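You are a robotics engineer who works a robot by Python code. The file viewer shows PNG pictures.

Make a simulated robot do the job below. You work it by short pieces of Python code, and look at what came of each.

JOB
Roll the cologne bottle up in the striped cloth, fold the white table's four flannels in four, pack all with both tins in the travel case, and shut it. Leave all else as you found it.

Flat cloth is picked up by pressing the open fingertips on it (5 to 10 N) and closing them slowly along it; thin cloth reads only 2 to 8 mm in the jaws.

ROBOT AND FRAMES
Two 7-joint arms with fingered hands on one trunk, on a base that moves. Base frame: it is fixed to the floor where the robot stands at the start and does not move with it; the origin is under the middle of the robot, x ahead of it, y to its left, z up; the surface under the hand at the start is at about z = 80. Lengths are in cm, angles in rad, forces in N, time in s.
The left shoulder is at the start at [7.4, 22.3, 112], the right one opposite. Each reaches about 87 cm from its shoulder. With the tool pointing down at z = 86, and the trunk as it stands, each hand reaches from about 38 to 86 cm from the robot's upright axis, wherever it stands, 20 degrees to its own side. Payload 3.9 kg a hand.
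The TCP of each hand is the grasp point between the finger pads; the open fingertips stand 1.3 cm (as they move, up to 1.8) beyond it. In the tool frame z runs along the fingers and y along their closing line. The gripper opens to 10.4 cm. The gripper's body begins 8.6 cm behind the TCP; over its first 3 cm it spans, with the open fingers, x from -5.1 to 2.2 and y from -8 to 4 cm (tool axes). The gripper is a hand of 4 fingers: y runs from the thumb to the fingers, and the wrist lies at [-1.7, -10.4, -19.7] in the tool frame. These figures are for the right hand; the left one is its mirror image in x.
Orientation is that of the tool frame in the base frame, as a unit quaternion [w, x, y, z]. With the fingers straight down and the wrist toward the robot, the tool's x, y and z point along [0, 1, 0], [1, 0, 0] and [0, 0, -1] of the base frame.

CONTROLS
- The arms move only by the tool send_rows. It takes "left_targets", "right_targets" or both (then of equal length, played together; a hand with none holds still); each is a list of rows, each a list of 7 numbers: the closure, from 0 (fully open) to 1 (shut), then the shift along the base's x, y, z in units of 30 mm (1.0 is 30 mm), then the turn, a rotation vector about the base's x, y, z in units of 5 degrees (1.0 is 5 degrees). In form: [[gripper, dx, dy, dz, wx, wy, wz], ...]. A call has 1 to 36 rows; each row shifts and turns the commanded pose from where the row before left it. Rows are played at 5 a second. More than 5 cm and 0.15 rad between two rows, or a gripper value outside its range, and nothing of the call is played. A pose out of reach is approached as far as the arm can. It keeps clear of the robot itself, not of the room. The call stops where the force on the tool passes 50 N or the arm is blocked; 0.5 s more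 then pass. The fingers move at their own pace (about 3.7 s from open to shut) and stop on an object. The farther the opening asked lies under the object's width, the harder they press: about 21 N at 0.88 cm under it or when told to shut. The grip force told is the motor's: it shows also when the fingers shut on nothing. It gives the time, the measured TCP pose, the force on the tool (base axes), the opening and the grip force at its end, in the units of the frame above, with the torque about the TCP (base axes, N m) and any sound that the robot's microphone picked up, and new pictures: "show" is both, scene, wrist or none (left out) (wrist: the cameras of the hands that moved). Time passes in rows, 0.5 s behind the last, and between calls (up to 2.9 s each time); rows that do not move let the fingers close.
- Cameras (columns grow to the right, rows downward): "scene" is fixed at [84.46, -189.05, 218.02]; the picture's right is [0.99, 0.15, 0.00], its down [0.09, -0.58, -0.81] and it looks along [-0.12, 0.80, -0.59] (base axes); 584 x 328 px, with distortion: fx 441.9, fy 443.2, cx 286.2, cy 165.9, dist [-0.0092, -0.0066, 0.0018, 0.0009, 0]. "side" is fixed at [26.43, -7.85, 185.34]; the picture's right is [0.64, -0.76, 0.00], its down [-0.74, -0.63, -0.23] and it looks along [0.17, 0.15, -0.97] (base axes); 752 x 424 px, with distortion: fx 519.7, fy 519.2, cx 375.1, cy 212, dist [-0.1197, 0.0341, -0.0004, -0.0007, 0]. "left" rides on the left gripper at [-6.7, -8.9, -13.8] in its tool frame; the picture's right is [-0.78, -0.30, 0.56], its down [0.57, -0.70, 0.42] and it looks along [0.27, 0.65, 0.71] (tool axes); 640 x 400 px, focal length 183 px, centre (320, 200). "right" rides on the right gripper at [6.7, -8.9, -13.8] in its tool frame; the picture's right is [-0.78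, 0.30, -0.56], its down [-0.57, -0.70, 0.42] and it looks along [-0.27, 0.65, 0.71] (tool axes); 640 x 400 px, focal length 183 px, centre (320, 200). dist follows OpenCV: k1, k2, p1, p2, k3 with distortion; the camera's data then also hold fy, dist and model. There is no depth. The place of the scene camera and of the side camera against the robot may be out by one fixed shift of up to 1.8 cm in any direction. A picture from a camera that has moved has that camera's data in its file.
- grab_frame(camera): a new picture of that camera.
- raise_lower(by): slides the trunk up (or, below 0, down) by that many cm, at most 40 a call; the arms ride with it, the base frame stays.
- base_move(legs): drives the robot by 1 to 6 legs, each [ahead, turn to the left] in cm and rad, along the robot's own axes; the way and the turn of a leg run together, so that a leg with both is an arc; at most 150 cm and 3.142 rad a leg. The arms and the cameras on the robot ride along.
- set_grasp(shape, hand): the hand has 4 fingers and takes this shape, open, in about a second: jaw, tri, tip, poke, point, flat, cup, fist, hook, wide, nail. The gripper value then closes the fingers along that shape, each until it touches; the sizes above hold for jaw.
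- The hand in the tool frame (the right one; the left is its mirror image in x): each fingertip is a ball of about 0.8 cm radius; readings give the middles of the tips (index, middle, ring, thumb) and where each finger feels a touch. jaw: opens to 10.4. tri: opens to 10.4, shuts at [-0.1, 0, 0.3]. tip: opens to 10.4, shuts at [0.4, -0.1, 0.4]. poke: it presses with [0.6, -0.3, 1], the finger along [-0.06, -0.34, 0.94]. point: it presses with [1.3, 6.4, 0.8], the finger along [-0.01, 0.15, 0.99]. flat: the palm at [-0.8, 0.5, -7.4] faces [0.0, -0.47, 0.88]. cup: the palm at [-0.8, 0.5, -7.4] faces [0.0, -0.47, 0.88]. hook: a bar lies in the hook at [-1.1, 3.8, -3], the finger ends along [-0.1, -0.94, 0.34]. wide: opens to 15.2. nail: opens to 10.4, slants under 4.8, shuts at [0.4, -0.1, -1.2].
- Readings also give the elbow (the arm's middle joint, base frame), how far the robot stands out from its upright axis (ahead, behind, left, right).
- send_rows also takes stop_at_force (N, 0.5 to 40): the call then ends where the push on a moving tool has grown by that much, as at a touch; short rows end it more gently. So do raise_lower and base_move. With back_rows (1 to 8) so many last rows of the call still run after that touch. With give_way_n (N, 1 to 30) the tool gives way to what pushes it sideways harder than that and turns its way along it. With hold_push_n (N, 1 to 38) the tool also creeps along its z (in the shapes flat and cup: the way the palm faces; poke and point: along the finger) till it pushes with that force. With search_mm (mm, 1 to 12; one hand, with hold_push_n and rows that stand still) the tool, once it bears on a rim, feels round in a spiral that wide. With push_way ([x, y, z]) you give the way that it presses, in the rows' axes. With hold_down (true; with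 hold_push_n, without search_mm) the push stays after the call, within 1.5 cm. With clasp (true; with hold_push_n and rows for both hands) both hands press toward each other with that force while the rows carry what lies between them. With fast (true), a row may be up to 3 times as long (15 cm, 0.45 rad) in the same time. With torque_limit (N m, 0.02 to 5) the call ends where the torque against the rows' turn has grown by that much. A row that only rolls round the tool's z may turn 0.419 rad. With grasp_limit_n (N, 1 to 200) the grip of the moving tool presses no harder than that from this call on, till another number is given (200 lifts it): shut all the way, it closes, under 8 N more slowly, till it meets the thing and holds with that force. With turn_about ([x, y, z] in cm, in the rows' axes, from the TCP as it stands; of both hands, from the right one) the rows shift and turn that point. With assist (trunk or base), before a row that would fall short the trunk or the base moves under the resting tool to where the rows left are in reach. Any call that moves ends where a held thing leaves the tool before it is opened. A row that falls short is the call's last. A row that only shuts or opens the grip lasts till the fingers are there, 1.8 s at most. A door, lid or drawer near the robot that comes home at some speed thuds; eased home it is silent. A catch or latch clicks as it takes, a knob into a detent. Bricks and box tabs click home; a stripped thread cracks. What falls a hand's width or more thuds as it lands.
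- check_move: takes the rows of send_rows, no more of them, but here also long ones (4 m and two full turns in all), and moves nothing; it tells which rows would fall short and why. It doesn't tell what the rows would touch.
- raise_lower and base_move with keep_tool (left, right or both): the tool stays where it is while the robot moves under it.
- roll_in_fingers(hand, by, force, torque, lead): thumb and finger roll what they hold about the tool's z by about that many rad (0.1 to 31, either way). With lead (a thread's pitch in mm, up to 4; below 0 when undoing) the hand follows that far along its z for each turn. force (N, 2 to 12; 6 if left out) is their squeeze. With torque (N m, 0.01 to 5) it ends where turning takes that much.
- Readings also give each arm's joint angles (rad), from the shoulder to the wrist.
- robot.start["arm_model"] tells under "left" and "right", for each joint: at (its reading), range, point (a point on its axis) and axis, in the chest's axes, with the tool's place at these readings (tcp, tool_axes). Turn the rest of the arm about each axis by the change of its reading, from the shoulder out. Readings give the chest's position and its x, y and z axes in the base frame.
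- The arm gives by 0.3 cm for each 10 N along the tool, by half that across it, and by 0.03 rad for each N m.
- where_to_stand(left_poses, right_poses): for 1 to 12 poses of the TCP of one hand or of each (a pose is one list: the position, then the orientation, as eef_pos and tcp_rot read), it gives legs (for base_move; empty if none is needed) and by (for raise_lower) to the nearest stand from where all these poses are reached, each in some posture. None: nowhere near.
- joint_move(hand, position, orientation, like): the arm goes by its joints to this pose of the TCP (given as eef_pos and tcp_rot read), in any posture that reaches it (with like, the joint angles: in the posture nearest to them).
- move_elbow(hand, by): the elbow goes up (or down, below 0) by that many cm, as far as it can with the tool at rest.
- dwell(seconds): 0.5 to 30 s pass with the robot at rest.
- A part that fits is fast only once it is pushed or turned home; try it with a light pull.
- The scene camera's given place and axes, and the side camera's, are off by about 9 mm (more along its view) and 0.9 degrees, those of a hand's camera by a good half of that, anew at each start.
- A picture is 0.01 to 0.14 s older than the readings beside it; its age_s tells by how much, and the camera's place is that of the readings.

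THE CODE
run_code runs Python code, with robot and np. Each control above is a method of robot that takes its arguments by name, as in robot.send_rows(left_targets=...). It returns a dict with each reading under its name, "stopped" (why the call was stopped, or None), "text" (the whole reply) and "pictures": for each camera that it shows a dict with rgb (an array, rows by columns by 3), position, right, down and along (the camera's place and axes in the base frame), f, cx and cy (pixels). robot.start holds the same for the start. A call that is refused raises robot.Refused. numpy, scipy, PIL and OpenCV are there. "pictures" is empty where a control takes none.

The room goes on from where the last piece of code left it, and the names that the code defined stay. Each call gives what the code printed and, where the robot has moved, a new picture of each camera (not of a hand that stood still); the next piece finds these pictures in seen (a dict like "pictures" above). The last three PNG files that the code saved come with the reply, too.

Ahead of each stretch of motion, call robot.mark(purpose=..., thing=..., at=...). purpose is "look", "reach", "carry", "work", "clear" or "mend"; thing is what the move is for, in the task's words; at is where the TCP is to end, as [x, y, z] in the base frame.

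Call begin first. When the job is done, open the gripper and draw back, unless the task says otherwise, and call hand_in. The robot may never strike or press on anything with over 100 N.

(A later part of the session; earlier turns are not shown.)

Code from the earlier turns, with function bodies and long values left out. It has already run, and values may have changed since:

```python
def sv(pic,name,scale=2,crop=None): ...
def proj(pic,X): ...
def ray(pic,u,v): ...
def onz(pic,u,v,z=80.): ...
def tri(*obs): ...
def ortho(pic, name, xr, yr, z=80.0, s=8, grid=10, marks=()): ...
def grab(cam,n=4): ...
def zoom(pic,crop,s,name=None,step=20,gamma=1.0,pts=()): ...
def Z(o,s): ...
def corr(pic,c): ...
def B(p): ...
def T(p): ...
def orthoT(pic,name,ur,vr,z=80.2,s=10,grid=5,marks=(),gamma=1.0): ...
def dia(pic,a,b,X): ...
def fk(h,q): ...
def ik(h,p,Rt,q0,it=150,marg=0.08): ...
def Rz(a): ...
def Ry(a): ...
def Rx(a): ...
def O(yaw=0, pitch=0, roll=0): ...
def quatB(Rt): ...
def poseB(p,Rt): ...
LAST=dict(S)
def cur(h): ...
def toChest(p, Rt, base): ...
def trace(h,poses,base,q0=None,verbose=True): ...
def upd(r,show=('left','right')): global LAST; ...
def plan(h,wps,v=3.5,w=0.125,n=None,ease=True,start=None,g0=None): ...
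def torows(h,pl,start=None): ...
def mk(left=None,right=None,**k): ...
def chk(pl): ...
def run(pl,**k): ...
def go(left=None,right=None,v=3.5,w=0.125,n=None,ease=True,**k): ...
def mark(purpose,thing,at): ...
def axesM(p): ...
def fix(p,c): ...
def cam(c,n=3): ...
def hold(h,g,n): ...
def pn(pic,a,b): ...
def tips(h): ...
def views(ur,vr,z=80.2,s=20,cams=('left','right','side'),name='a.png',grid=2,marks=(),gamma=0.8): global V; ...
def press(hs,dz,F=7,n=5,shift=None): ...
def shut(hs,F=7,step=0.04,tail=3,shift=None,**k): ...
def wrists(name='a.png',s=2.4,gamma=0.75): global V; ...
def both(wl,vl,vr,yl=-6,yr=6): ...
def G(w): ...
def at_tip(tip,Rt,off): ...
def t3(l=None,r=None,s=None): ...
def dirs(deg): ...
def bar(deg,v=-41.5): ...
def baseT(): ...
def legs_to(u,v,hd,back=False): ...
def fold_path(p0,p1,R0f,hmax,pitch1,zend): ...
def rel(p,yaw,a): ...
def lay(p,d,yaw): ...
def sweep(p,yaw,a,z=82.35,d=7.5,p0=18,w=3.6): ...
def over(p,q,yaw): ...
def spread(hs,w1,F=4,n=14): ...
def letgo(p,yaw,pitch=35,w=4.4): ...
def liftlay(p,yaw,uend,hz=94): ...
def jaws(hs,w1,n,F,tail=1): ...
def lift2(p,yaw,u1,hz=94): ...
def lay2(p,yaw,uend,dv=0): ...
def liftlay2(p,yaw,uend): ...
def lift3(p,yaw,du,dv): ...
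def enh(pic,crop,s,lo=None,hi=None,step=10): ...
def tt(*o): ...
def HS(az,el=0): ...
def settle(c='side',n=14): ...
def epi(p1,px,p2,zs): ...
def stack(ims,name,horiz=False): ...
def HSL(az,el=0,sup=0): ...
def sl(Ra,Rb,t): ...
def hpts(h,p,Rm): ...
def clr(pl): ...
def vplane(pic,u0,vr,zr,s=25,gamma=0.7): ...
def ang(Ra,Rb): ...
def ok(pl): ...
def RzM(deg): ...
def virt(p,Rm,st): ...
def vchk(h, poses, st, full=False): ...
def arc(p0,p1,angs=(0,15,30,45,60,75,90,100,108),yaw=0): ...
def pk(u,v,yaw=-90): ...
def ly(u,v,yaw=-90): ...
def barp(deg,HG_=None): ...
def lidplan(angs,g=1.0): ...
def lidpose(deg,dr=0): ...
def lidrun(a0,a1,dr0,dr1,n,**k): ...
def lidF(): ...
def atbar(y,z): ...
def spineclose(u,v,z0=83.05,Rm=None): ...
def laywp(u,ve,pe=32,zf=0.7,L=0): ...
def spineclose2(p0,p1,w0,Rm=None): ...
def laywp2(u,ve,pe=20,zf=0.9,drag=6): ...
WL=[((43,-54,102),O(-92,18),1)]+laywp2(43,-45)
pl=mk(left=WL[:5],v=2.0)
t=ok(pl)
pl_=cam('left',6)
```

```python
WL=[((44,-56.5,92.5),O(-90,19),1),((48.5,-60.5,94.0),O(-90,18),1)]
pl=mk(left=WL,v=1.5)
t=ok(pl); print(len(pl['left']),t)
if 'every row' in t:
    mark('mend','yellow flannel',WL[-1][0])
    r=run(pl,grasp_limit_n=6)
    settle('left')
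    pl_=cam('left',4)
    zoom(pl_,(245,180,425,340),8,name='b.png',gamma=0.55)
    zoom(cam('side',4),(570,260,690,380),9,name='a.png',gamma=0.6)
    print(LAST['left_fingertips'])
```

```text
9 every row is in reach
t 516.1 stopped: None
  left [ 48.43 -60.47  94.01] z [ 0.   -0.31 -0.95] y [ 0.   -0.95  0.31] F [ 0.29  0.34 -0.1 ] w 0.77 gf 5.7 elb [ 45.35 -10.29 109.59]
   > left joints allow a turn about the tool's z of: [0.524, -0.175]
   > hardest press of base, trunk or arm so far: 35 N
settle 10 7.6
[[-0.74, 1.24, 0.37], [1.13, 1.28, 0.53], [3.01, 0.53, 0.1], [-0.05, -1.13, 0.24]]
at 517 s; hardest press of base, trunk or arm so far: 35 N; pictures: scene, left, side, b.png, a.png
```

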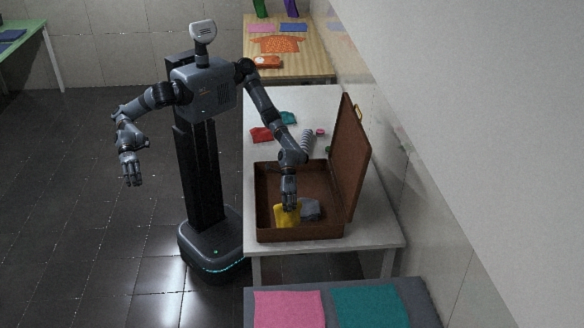

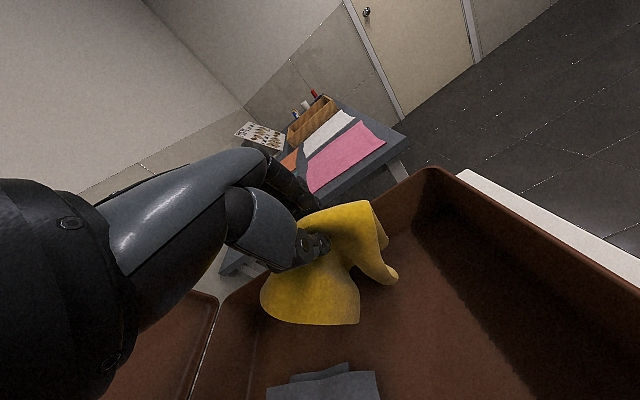

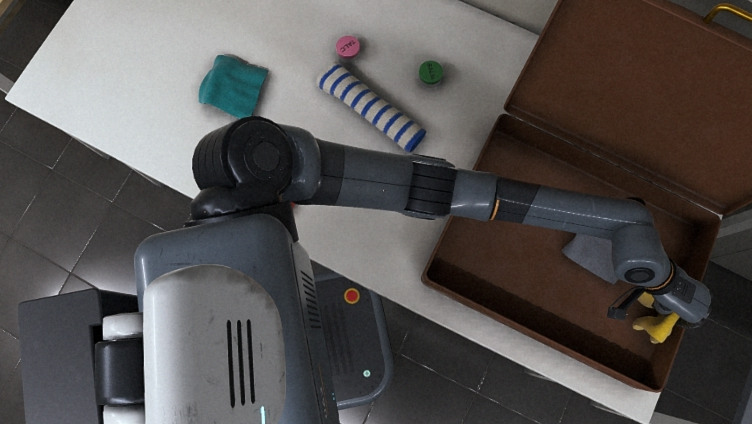

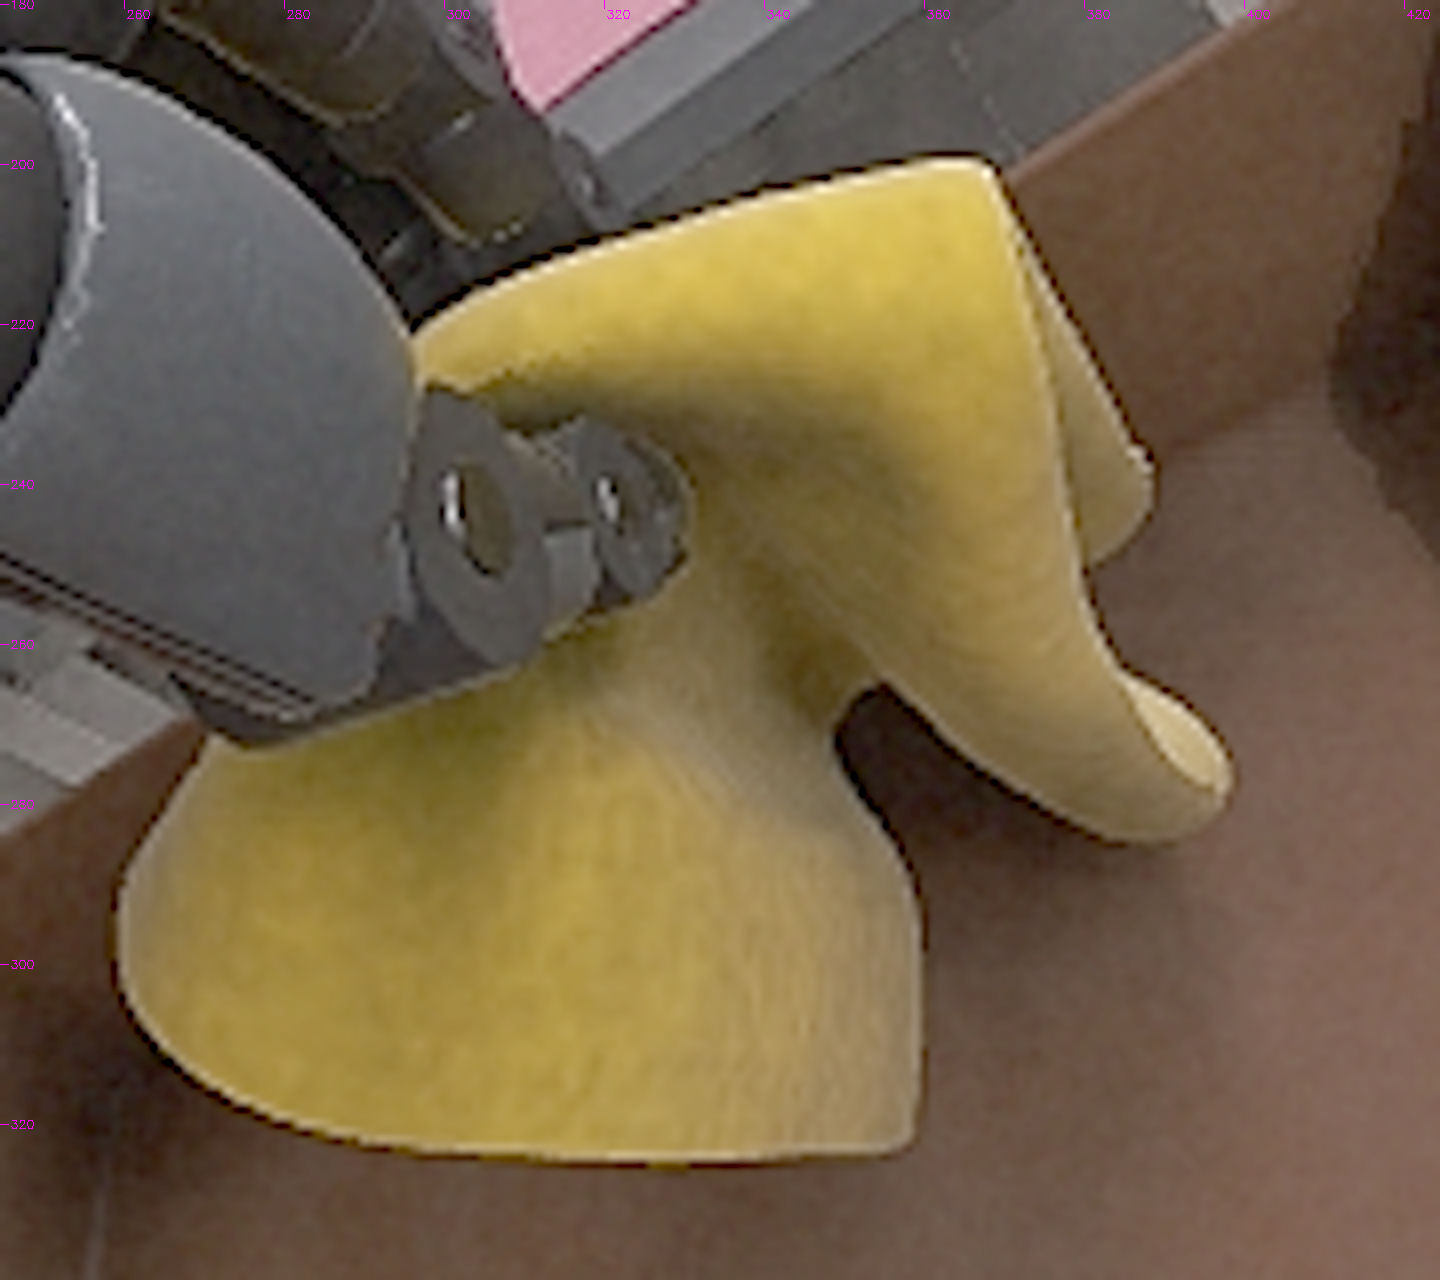

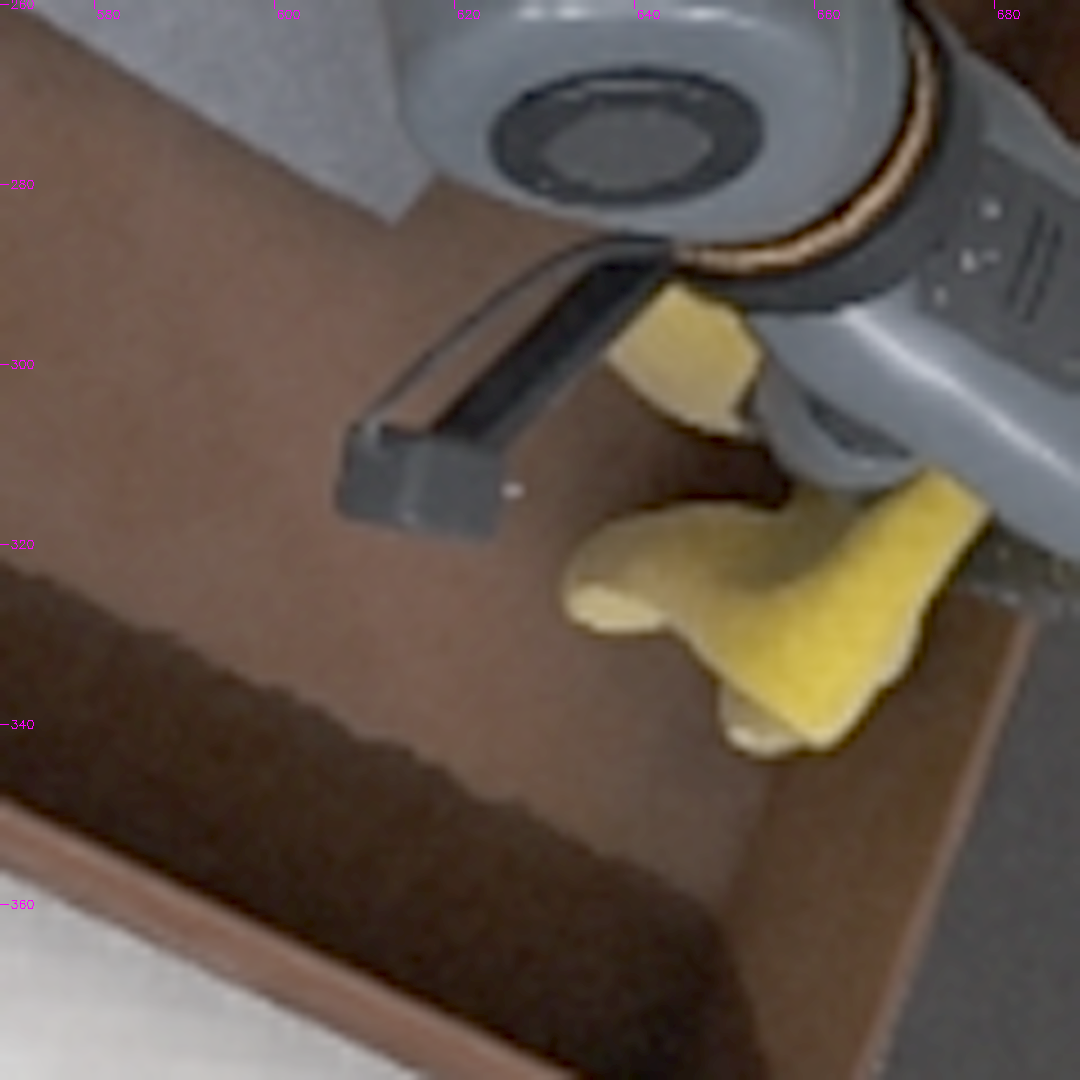

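```python
sd=cam('side',3)
print(tt((pl_,359,322),(sd,637,298)),tt((pl_,397,277),(sd,633,326)),tt((pl_,388,238),(sd,655,343)),tt((pl_,367,200),(sd,661,342)),tt((pl_,352,286),(sd,650,307)))
zoom(cam('scene',5),(260,180,330,240),14,name='a.png',gamma=0.7)
```

```text
(array([ 51.7 , -57.39,  83.45]), [0.33, 0.33]) (array([ 44.9 , -56.66,  88.62]), [0.08, 0.08]) (array([ 44.47, -63.47,  85.15]), [0.18, 0.18]) (array([ 43.16, -59.8 ,  94.64]), [0.05, 0.05]) (array([ 50.91, -60.4 ,  84.53]), [0.01, 0.01])
at 517 s; hardest press of base, trunk or arm so far: 35 N; pictures: a.png
```

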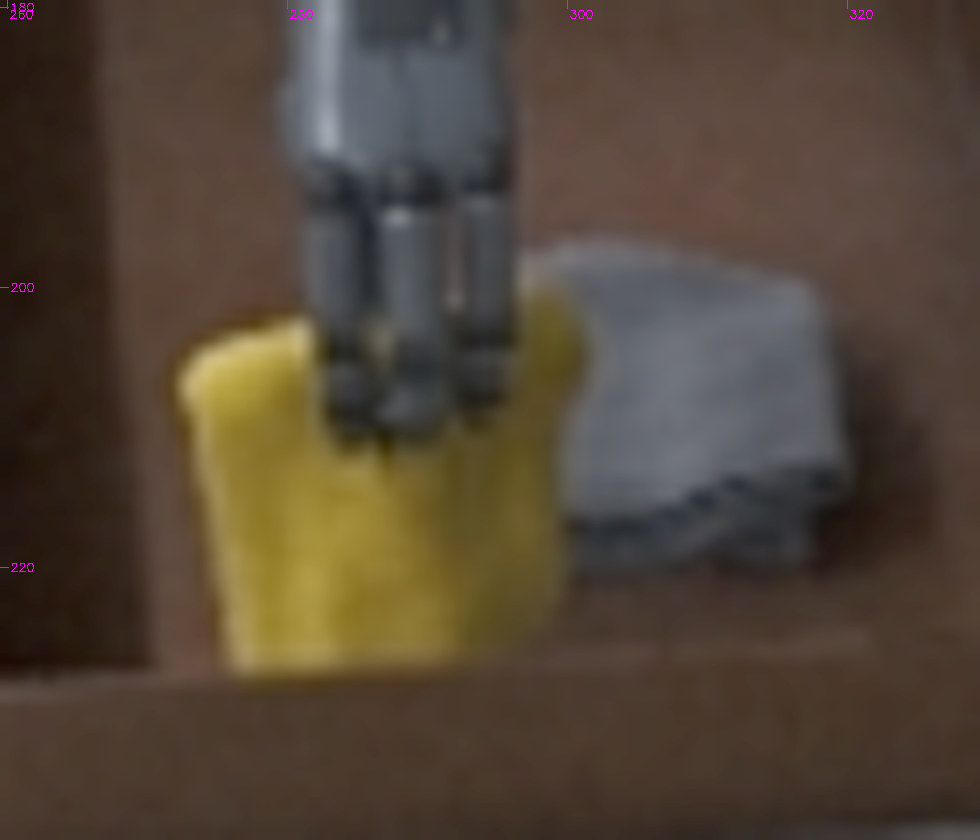

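```python
WL=[((48.6,-60.5,90.7),O(-90,18),1),((45.5,-60.2,90.2),O(-90,18),1),((42.8,-59,90.0),O(-90,18),1),((42.6,-55,88.9),O(-90,20),1)]
pl=mk(left=WL,v=1.2)
t=ok(pl); print(len(pl['left']),t)
if 'every row' in t:
    mark('carry','yellow flannel',(42.6,-45,84))
    r=run(pl,grasp_limit_n=9)
    pl_=cam('left',4)
    zoom(pl_,(245,180,425,340),8,name='b.png',gamma=0.55)
    stack([zoom(cam('side',4),(570,280,680,380),8,gamma=0.6),zoom(cam('scene',5),(250,180,320,240),13,gamma=0.7)],'a.png',True)
    print(LAST['left_fingertips'])
```

```text
14 every row is in reach
t 520.5 stopped: None
  left [ 42.63 -55.01  88.9 ] z [-0.   -0.34 -0.94] y [-0.01 -0.94  0.34] F [-0.1   0.02 -0.4 ] w 0.77 gf 8.7 elb [ 43.02  -4.08 103.2 ]
   > left joints allow a turn about the tool's z of: [1.222, -0.175]
   > hardest press of base, trunk or arm so far: 35 N
[[-0.74, 1.24, 0.37], [1.13, 1.28, 0.4], [3.01, 0.53, 0.1], [0.02, -1.05, 0.15]]
at 521 s; hardest press of base, trunk or arm so far: 35 N; pictures: scene, left, side, b.png, a.png
```

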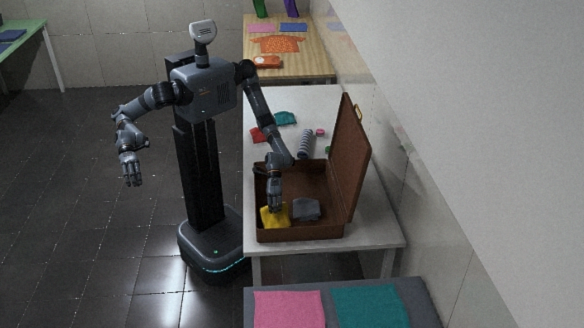

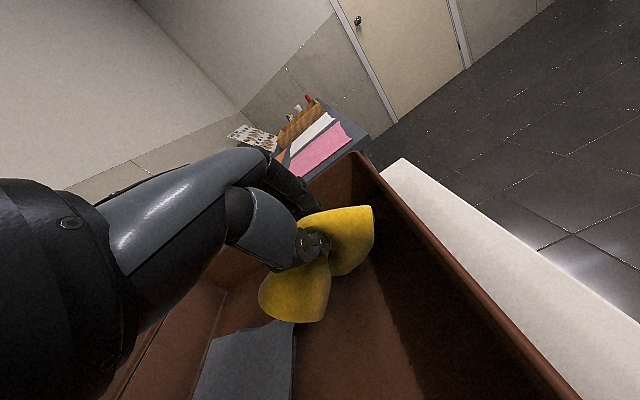

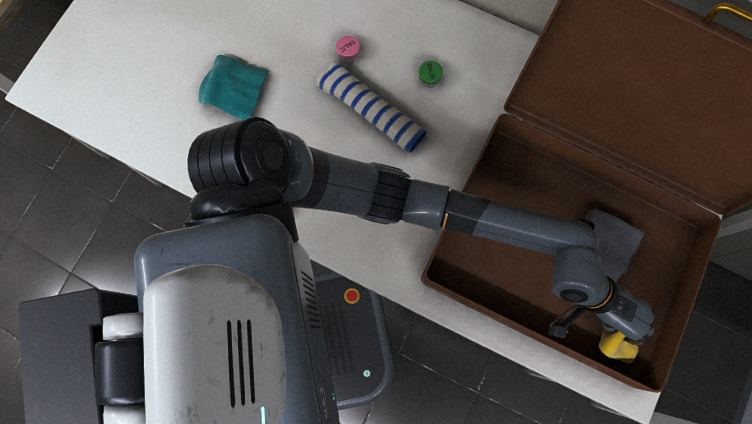

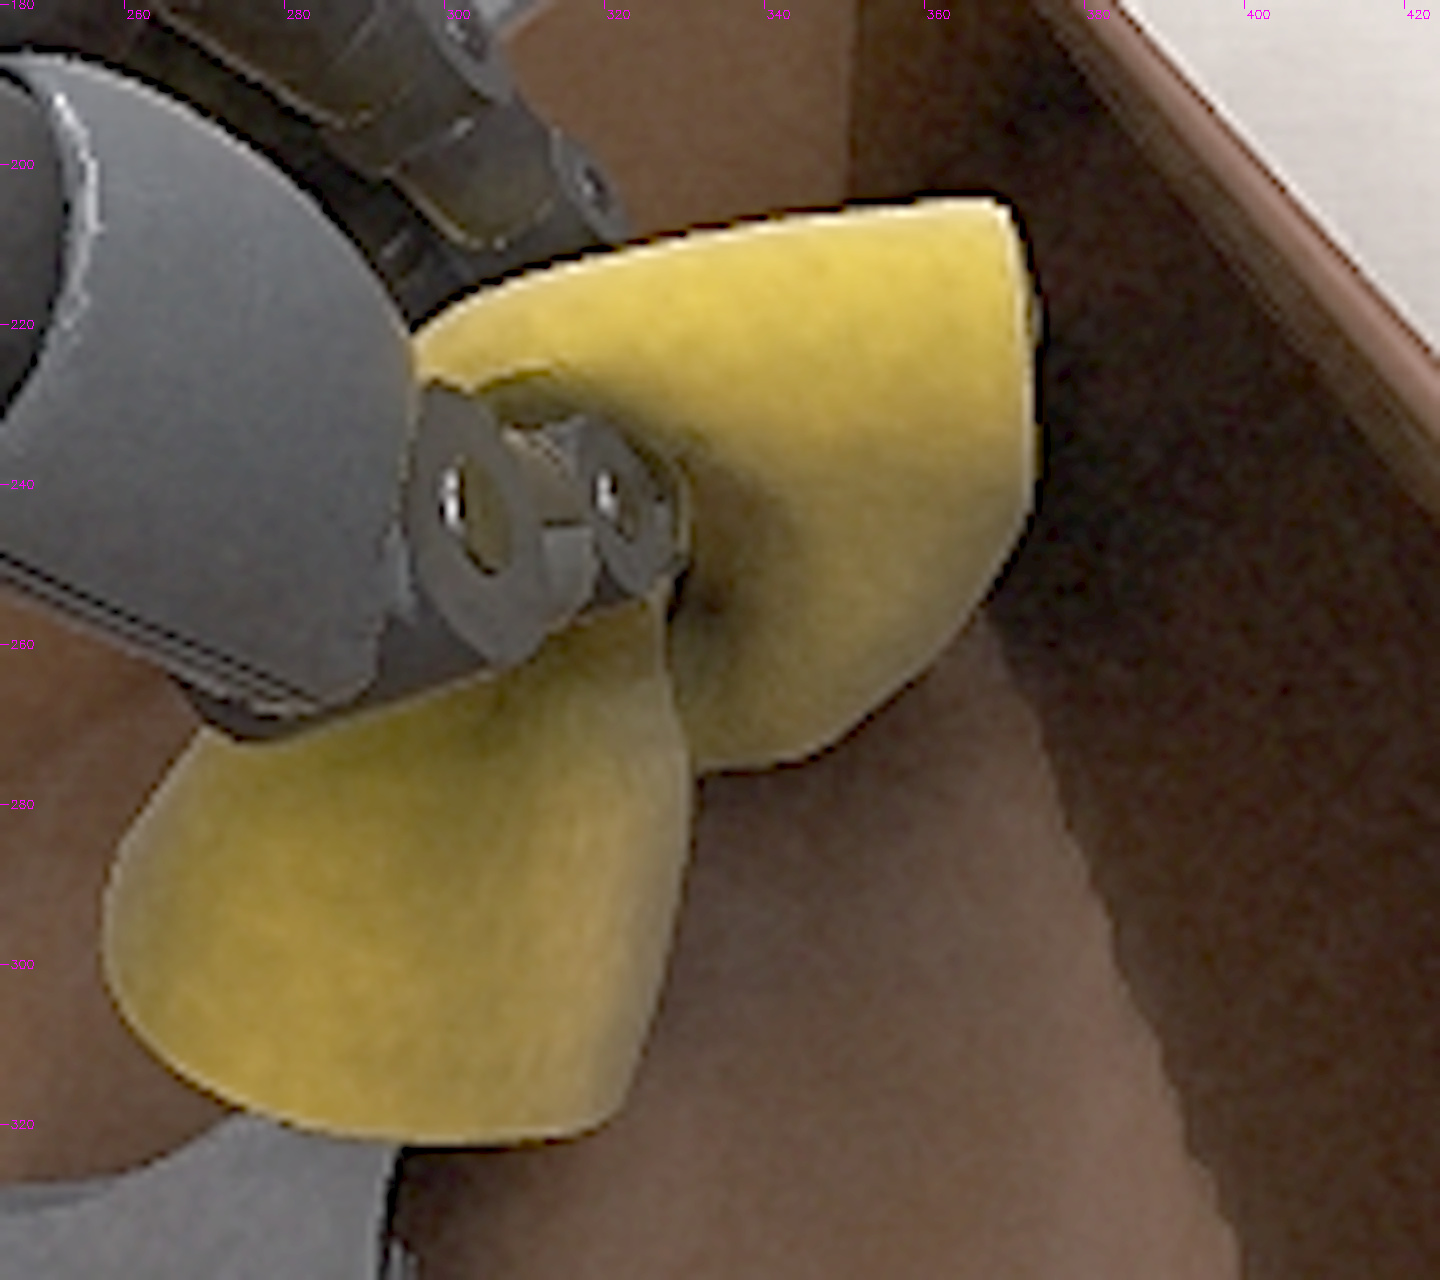

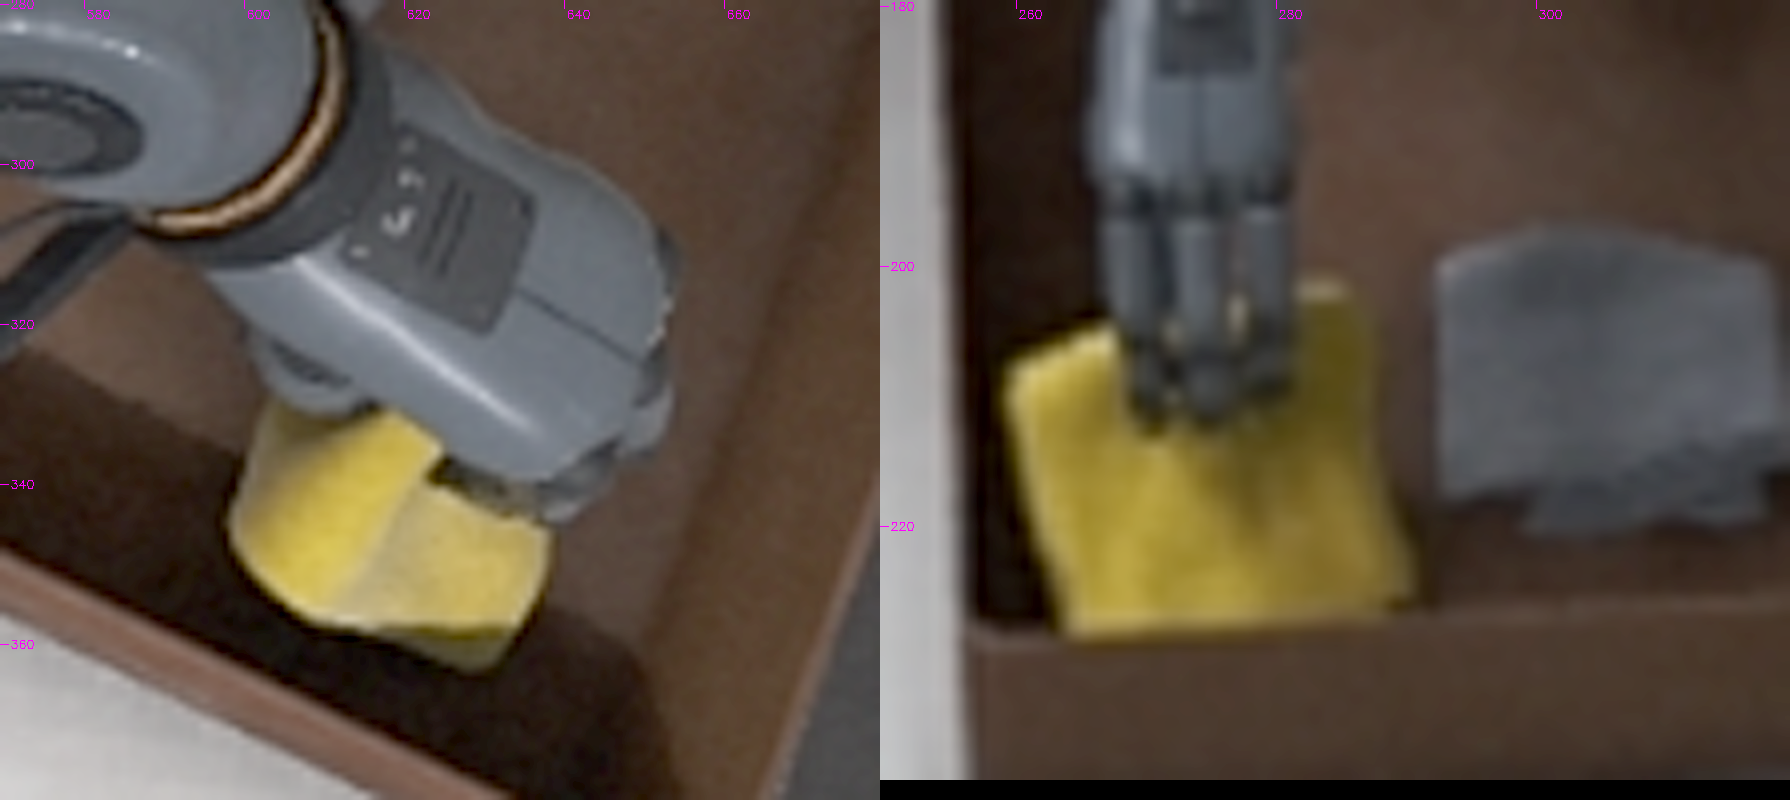

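```python
WL=[((42.4,-53,88.0),O(-98,20),1),((42.4,-50.5,87.3),O(-103,20),1)]
pl=mk(left=WL,v=1.0)
t=ok(pl); print(len(pl['left']),t)
if 'every row' in t:
    r=run(pl)
    pl_=cam('left',4)
    zoom(pl_,(235,180,425,340),8,name='b.png',gamma=0.55)
    stack([zoom(cam('side',4),(550,270,670,380),8,gamma=0.6),zoom(cam('scene',5),(250,180,320,240),13,gamma=0.7)],'a.png',True)
```

```text
7 every row is in reach
t 522.4 stopped: None
  left [ 42.38 -50.51  87.26] z [-0.08 -0.33 -0.94] y [-0.21 -0.92  0.34] F [ 0.19 -0.05 -0.1 ] w 0.77 gf 8.9 elb [ 45.85  -0.44 102.81]
   > left joints allow a turn about the tool's z of: [1.396, -0.349]
   > hardest press of base, trunk or arm so far: 35 N
at 522 s; hardest press of base, trunk or arm so far: 35 N; pictures: scene, left, side, b.png, a.png
```

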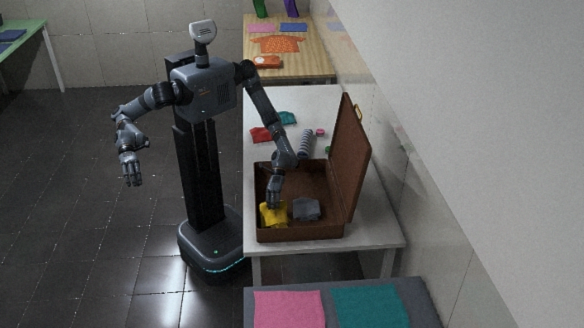

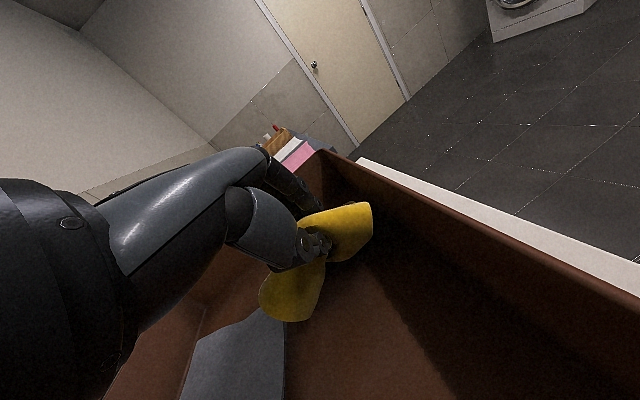

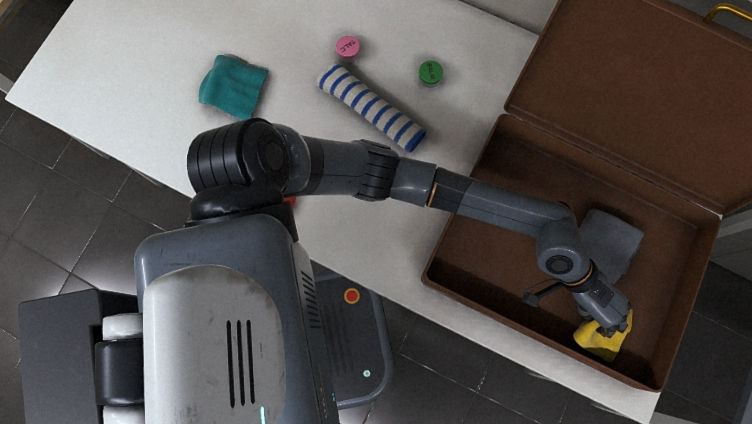

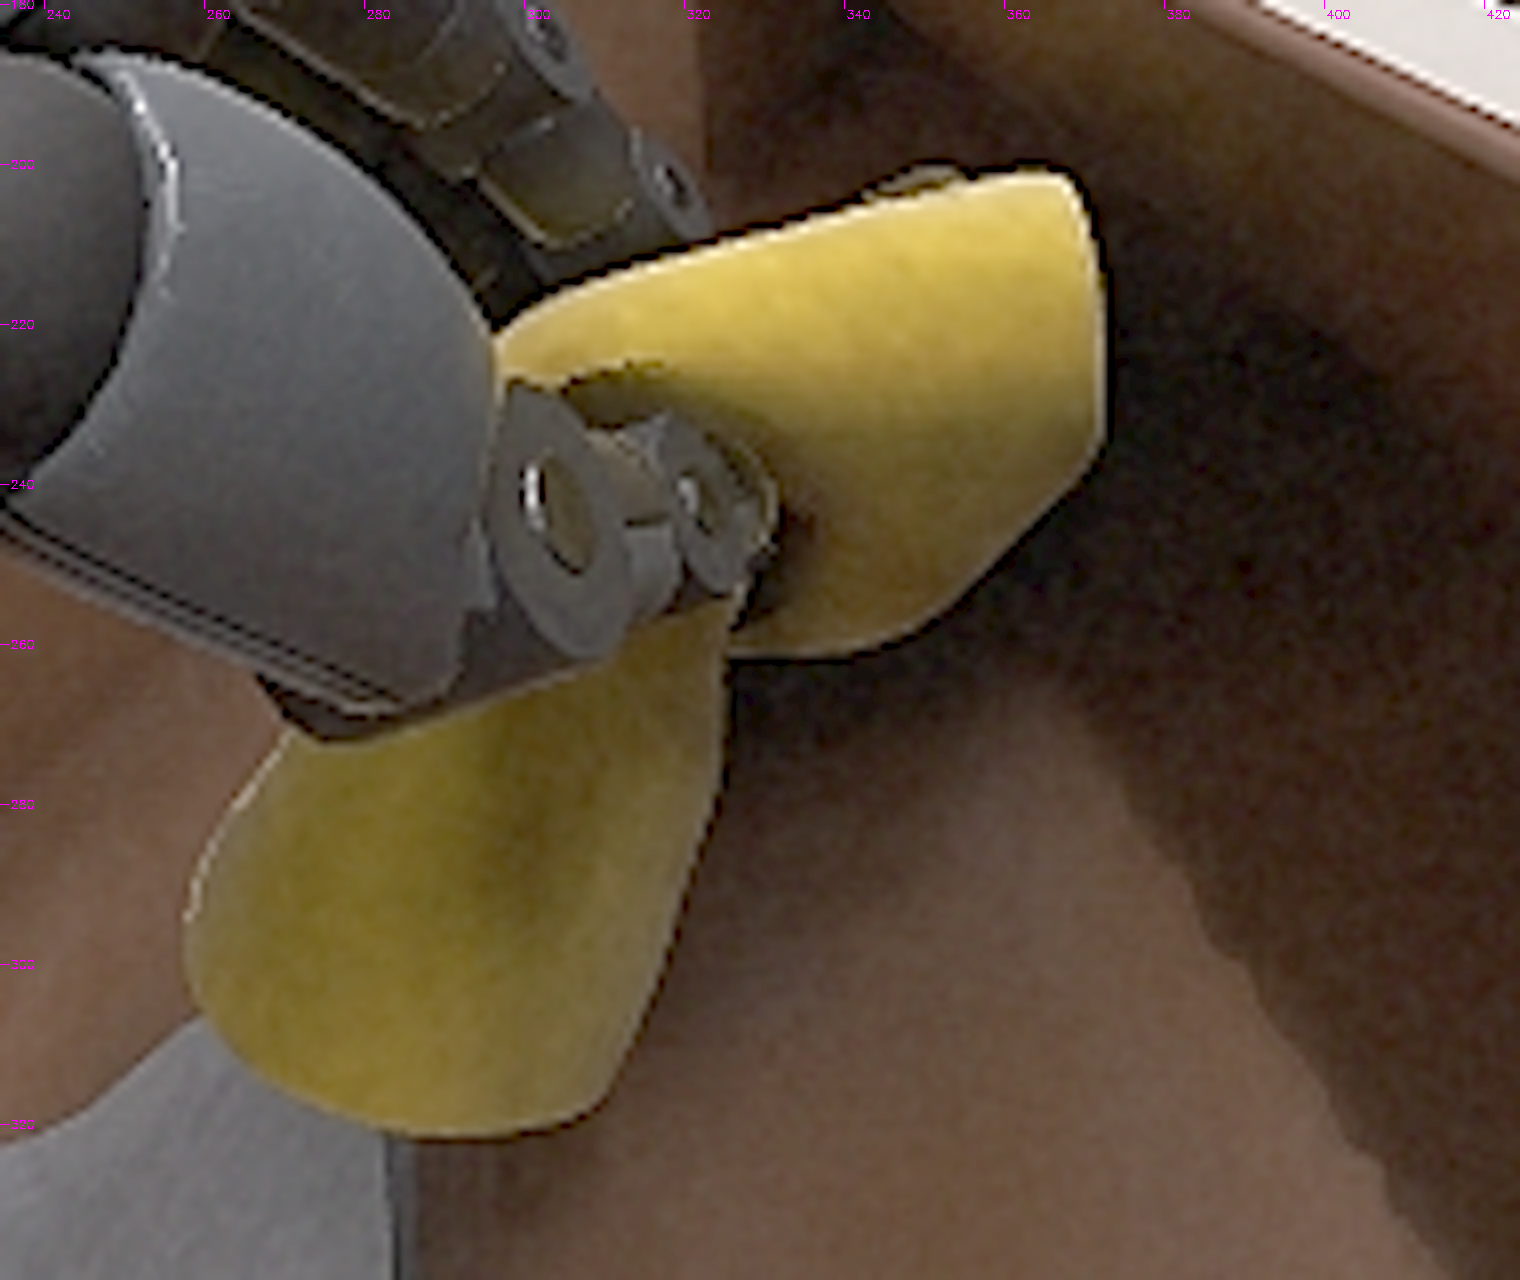

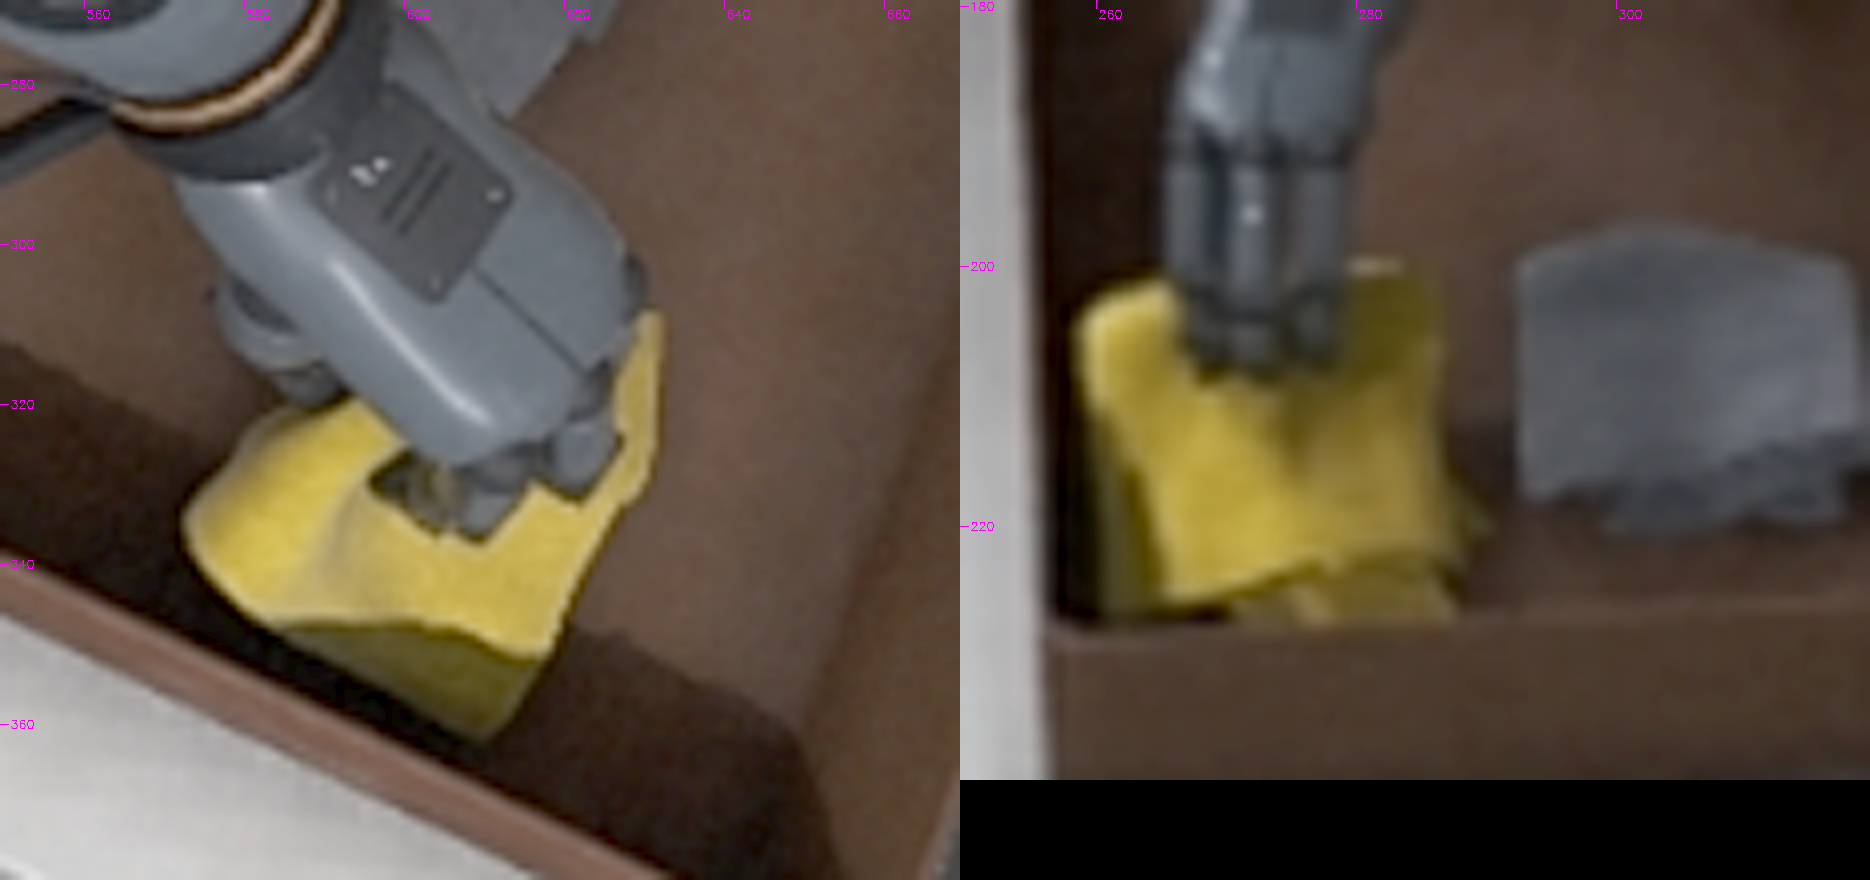

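```python
WL=[((42.8,-47.5,85.3),O(-99,20),1),((43,-44.3,84.0),O(-92,21),1)]
pl=mk(left=WL,v=1.2)
t=ok(pl); print(len(pl['left']),t)
if 'every row' in t:
    r=run(pl)
    pl_=cam('left',4)
    zoom(pl_,(235,170,425,330),8,name='b.png',gamma=0.55)
    stack([zoom(cam('side',4),(530,260,650,370),8,gamma=0.6),zoom(cam('scene',5),(250,180,320,240),13,gamma=0.7)],'a.png',True)
```

```text
8 every row is in reach
t 524.5 stopped: None
  left [ 43.07 -44.29  84.04] z [-0.01 -0.36 -0.93] y [-0.03 -0.93  0.36] F [-0.41 -0.    0.1 ] w 0.77 gf 9.4 elb [41.88  6.67 99.1 ]
   > left joints allow a turn about the tool's z of: [5.585, -0.175]
   > hardest press of base, trunk or arm so far: 35 N
at 524 s; hardest press of base, trunk or arm so far: 35 N; pictures: scene, left, side, b.png, a.png
```

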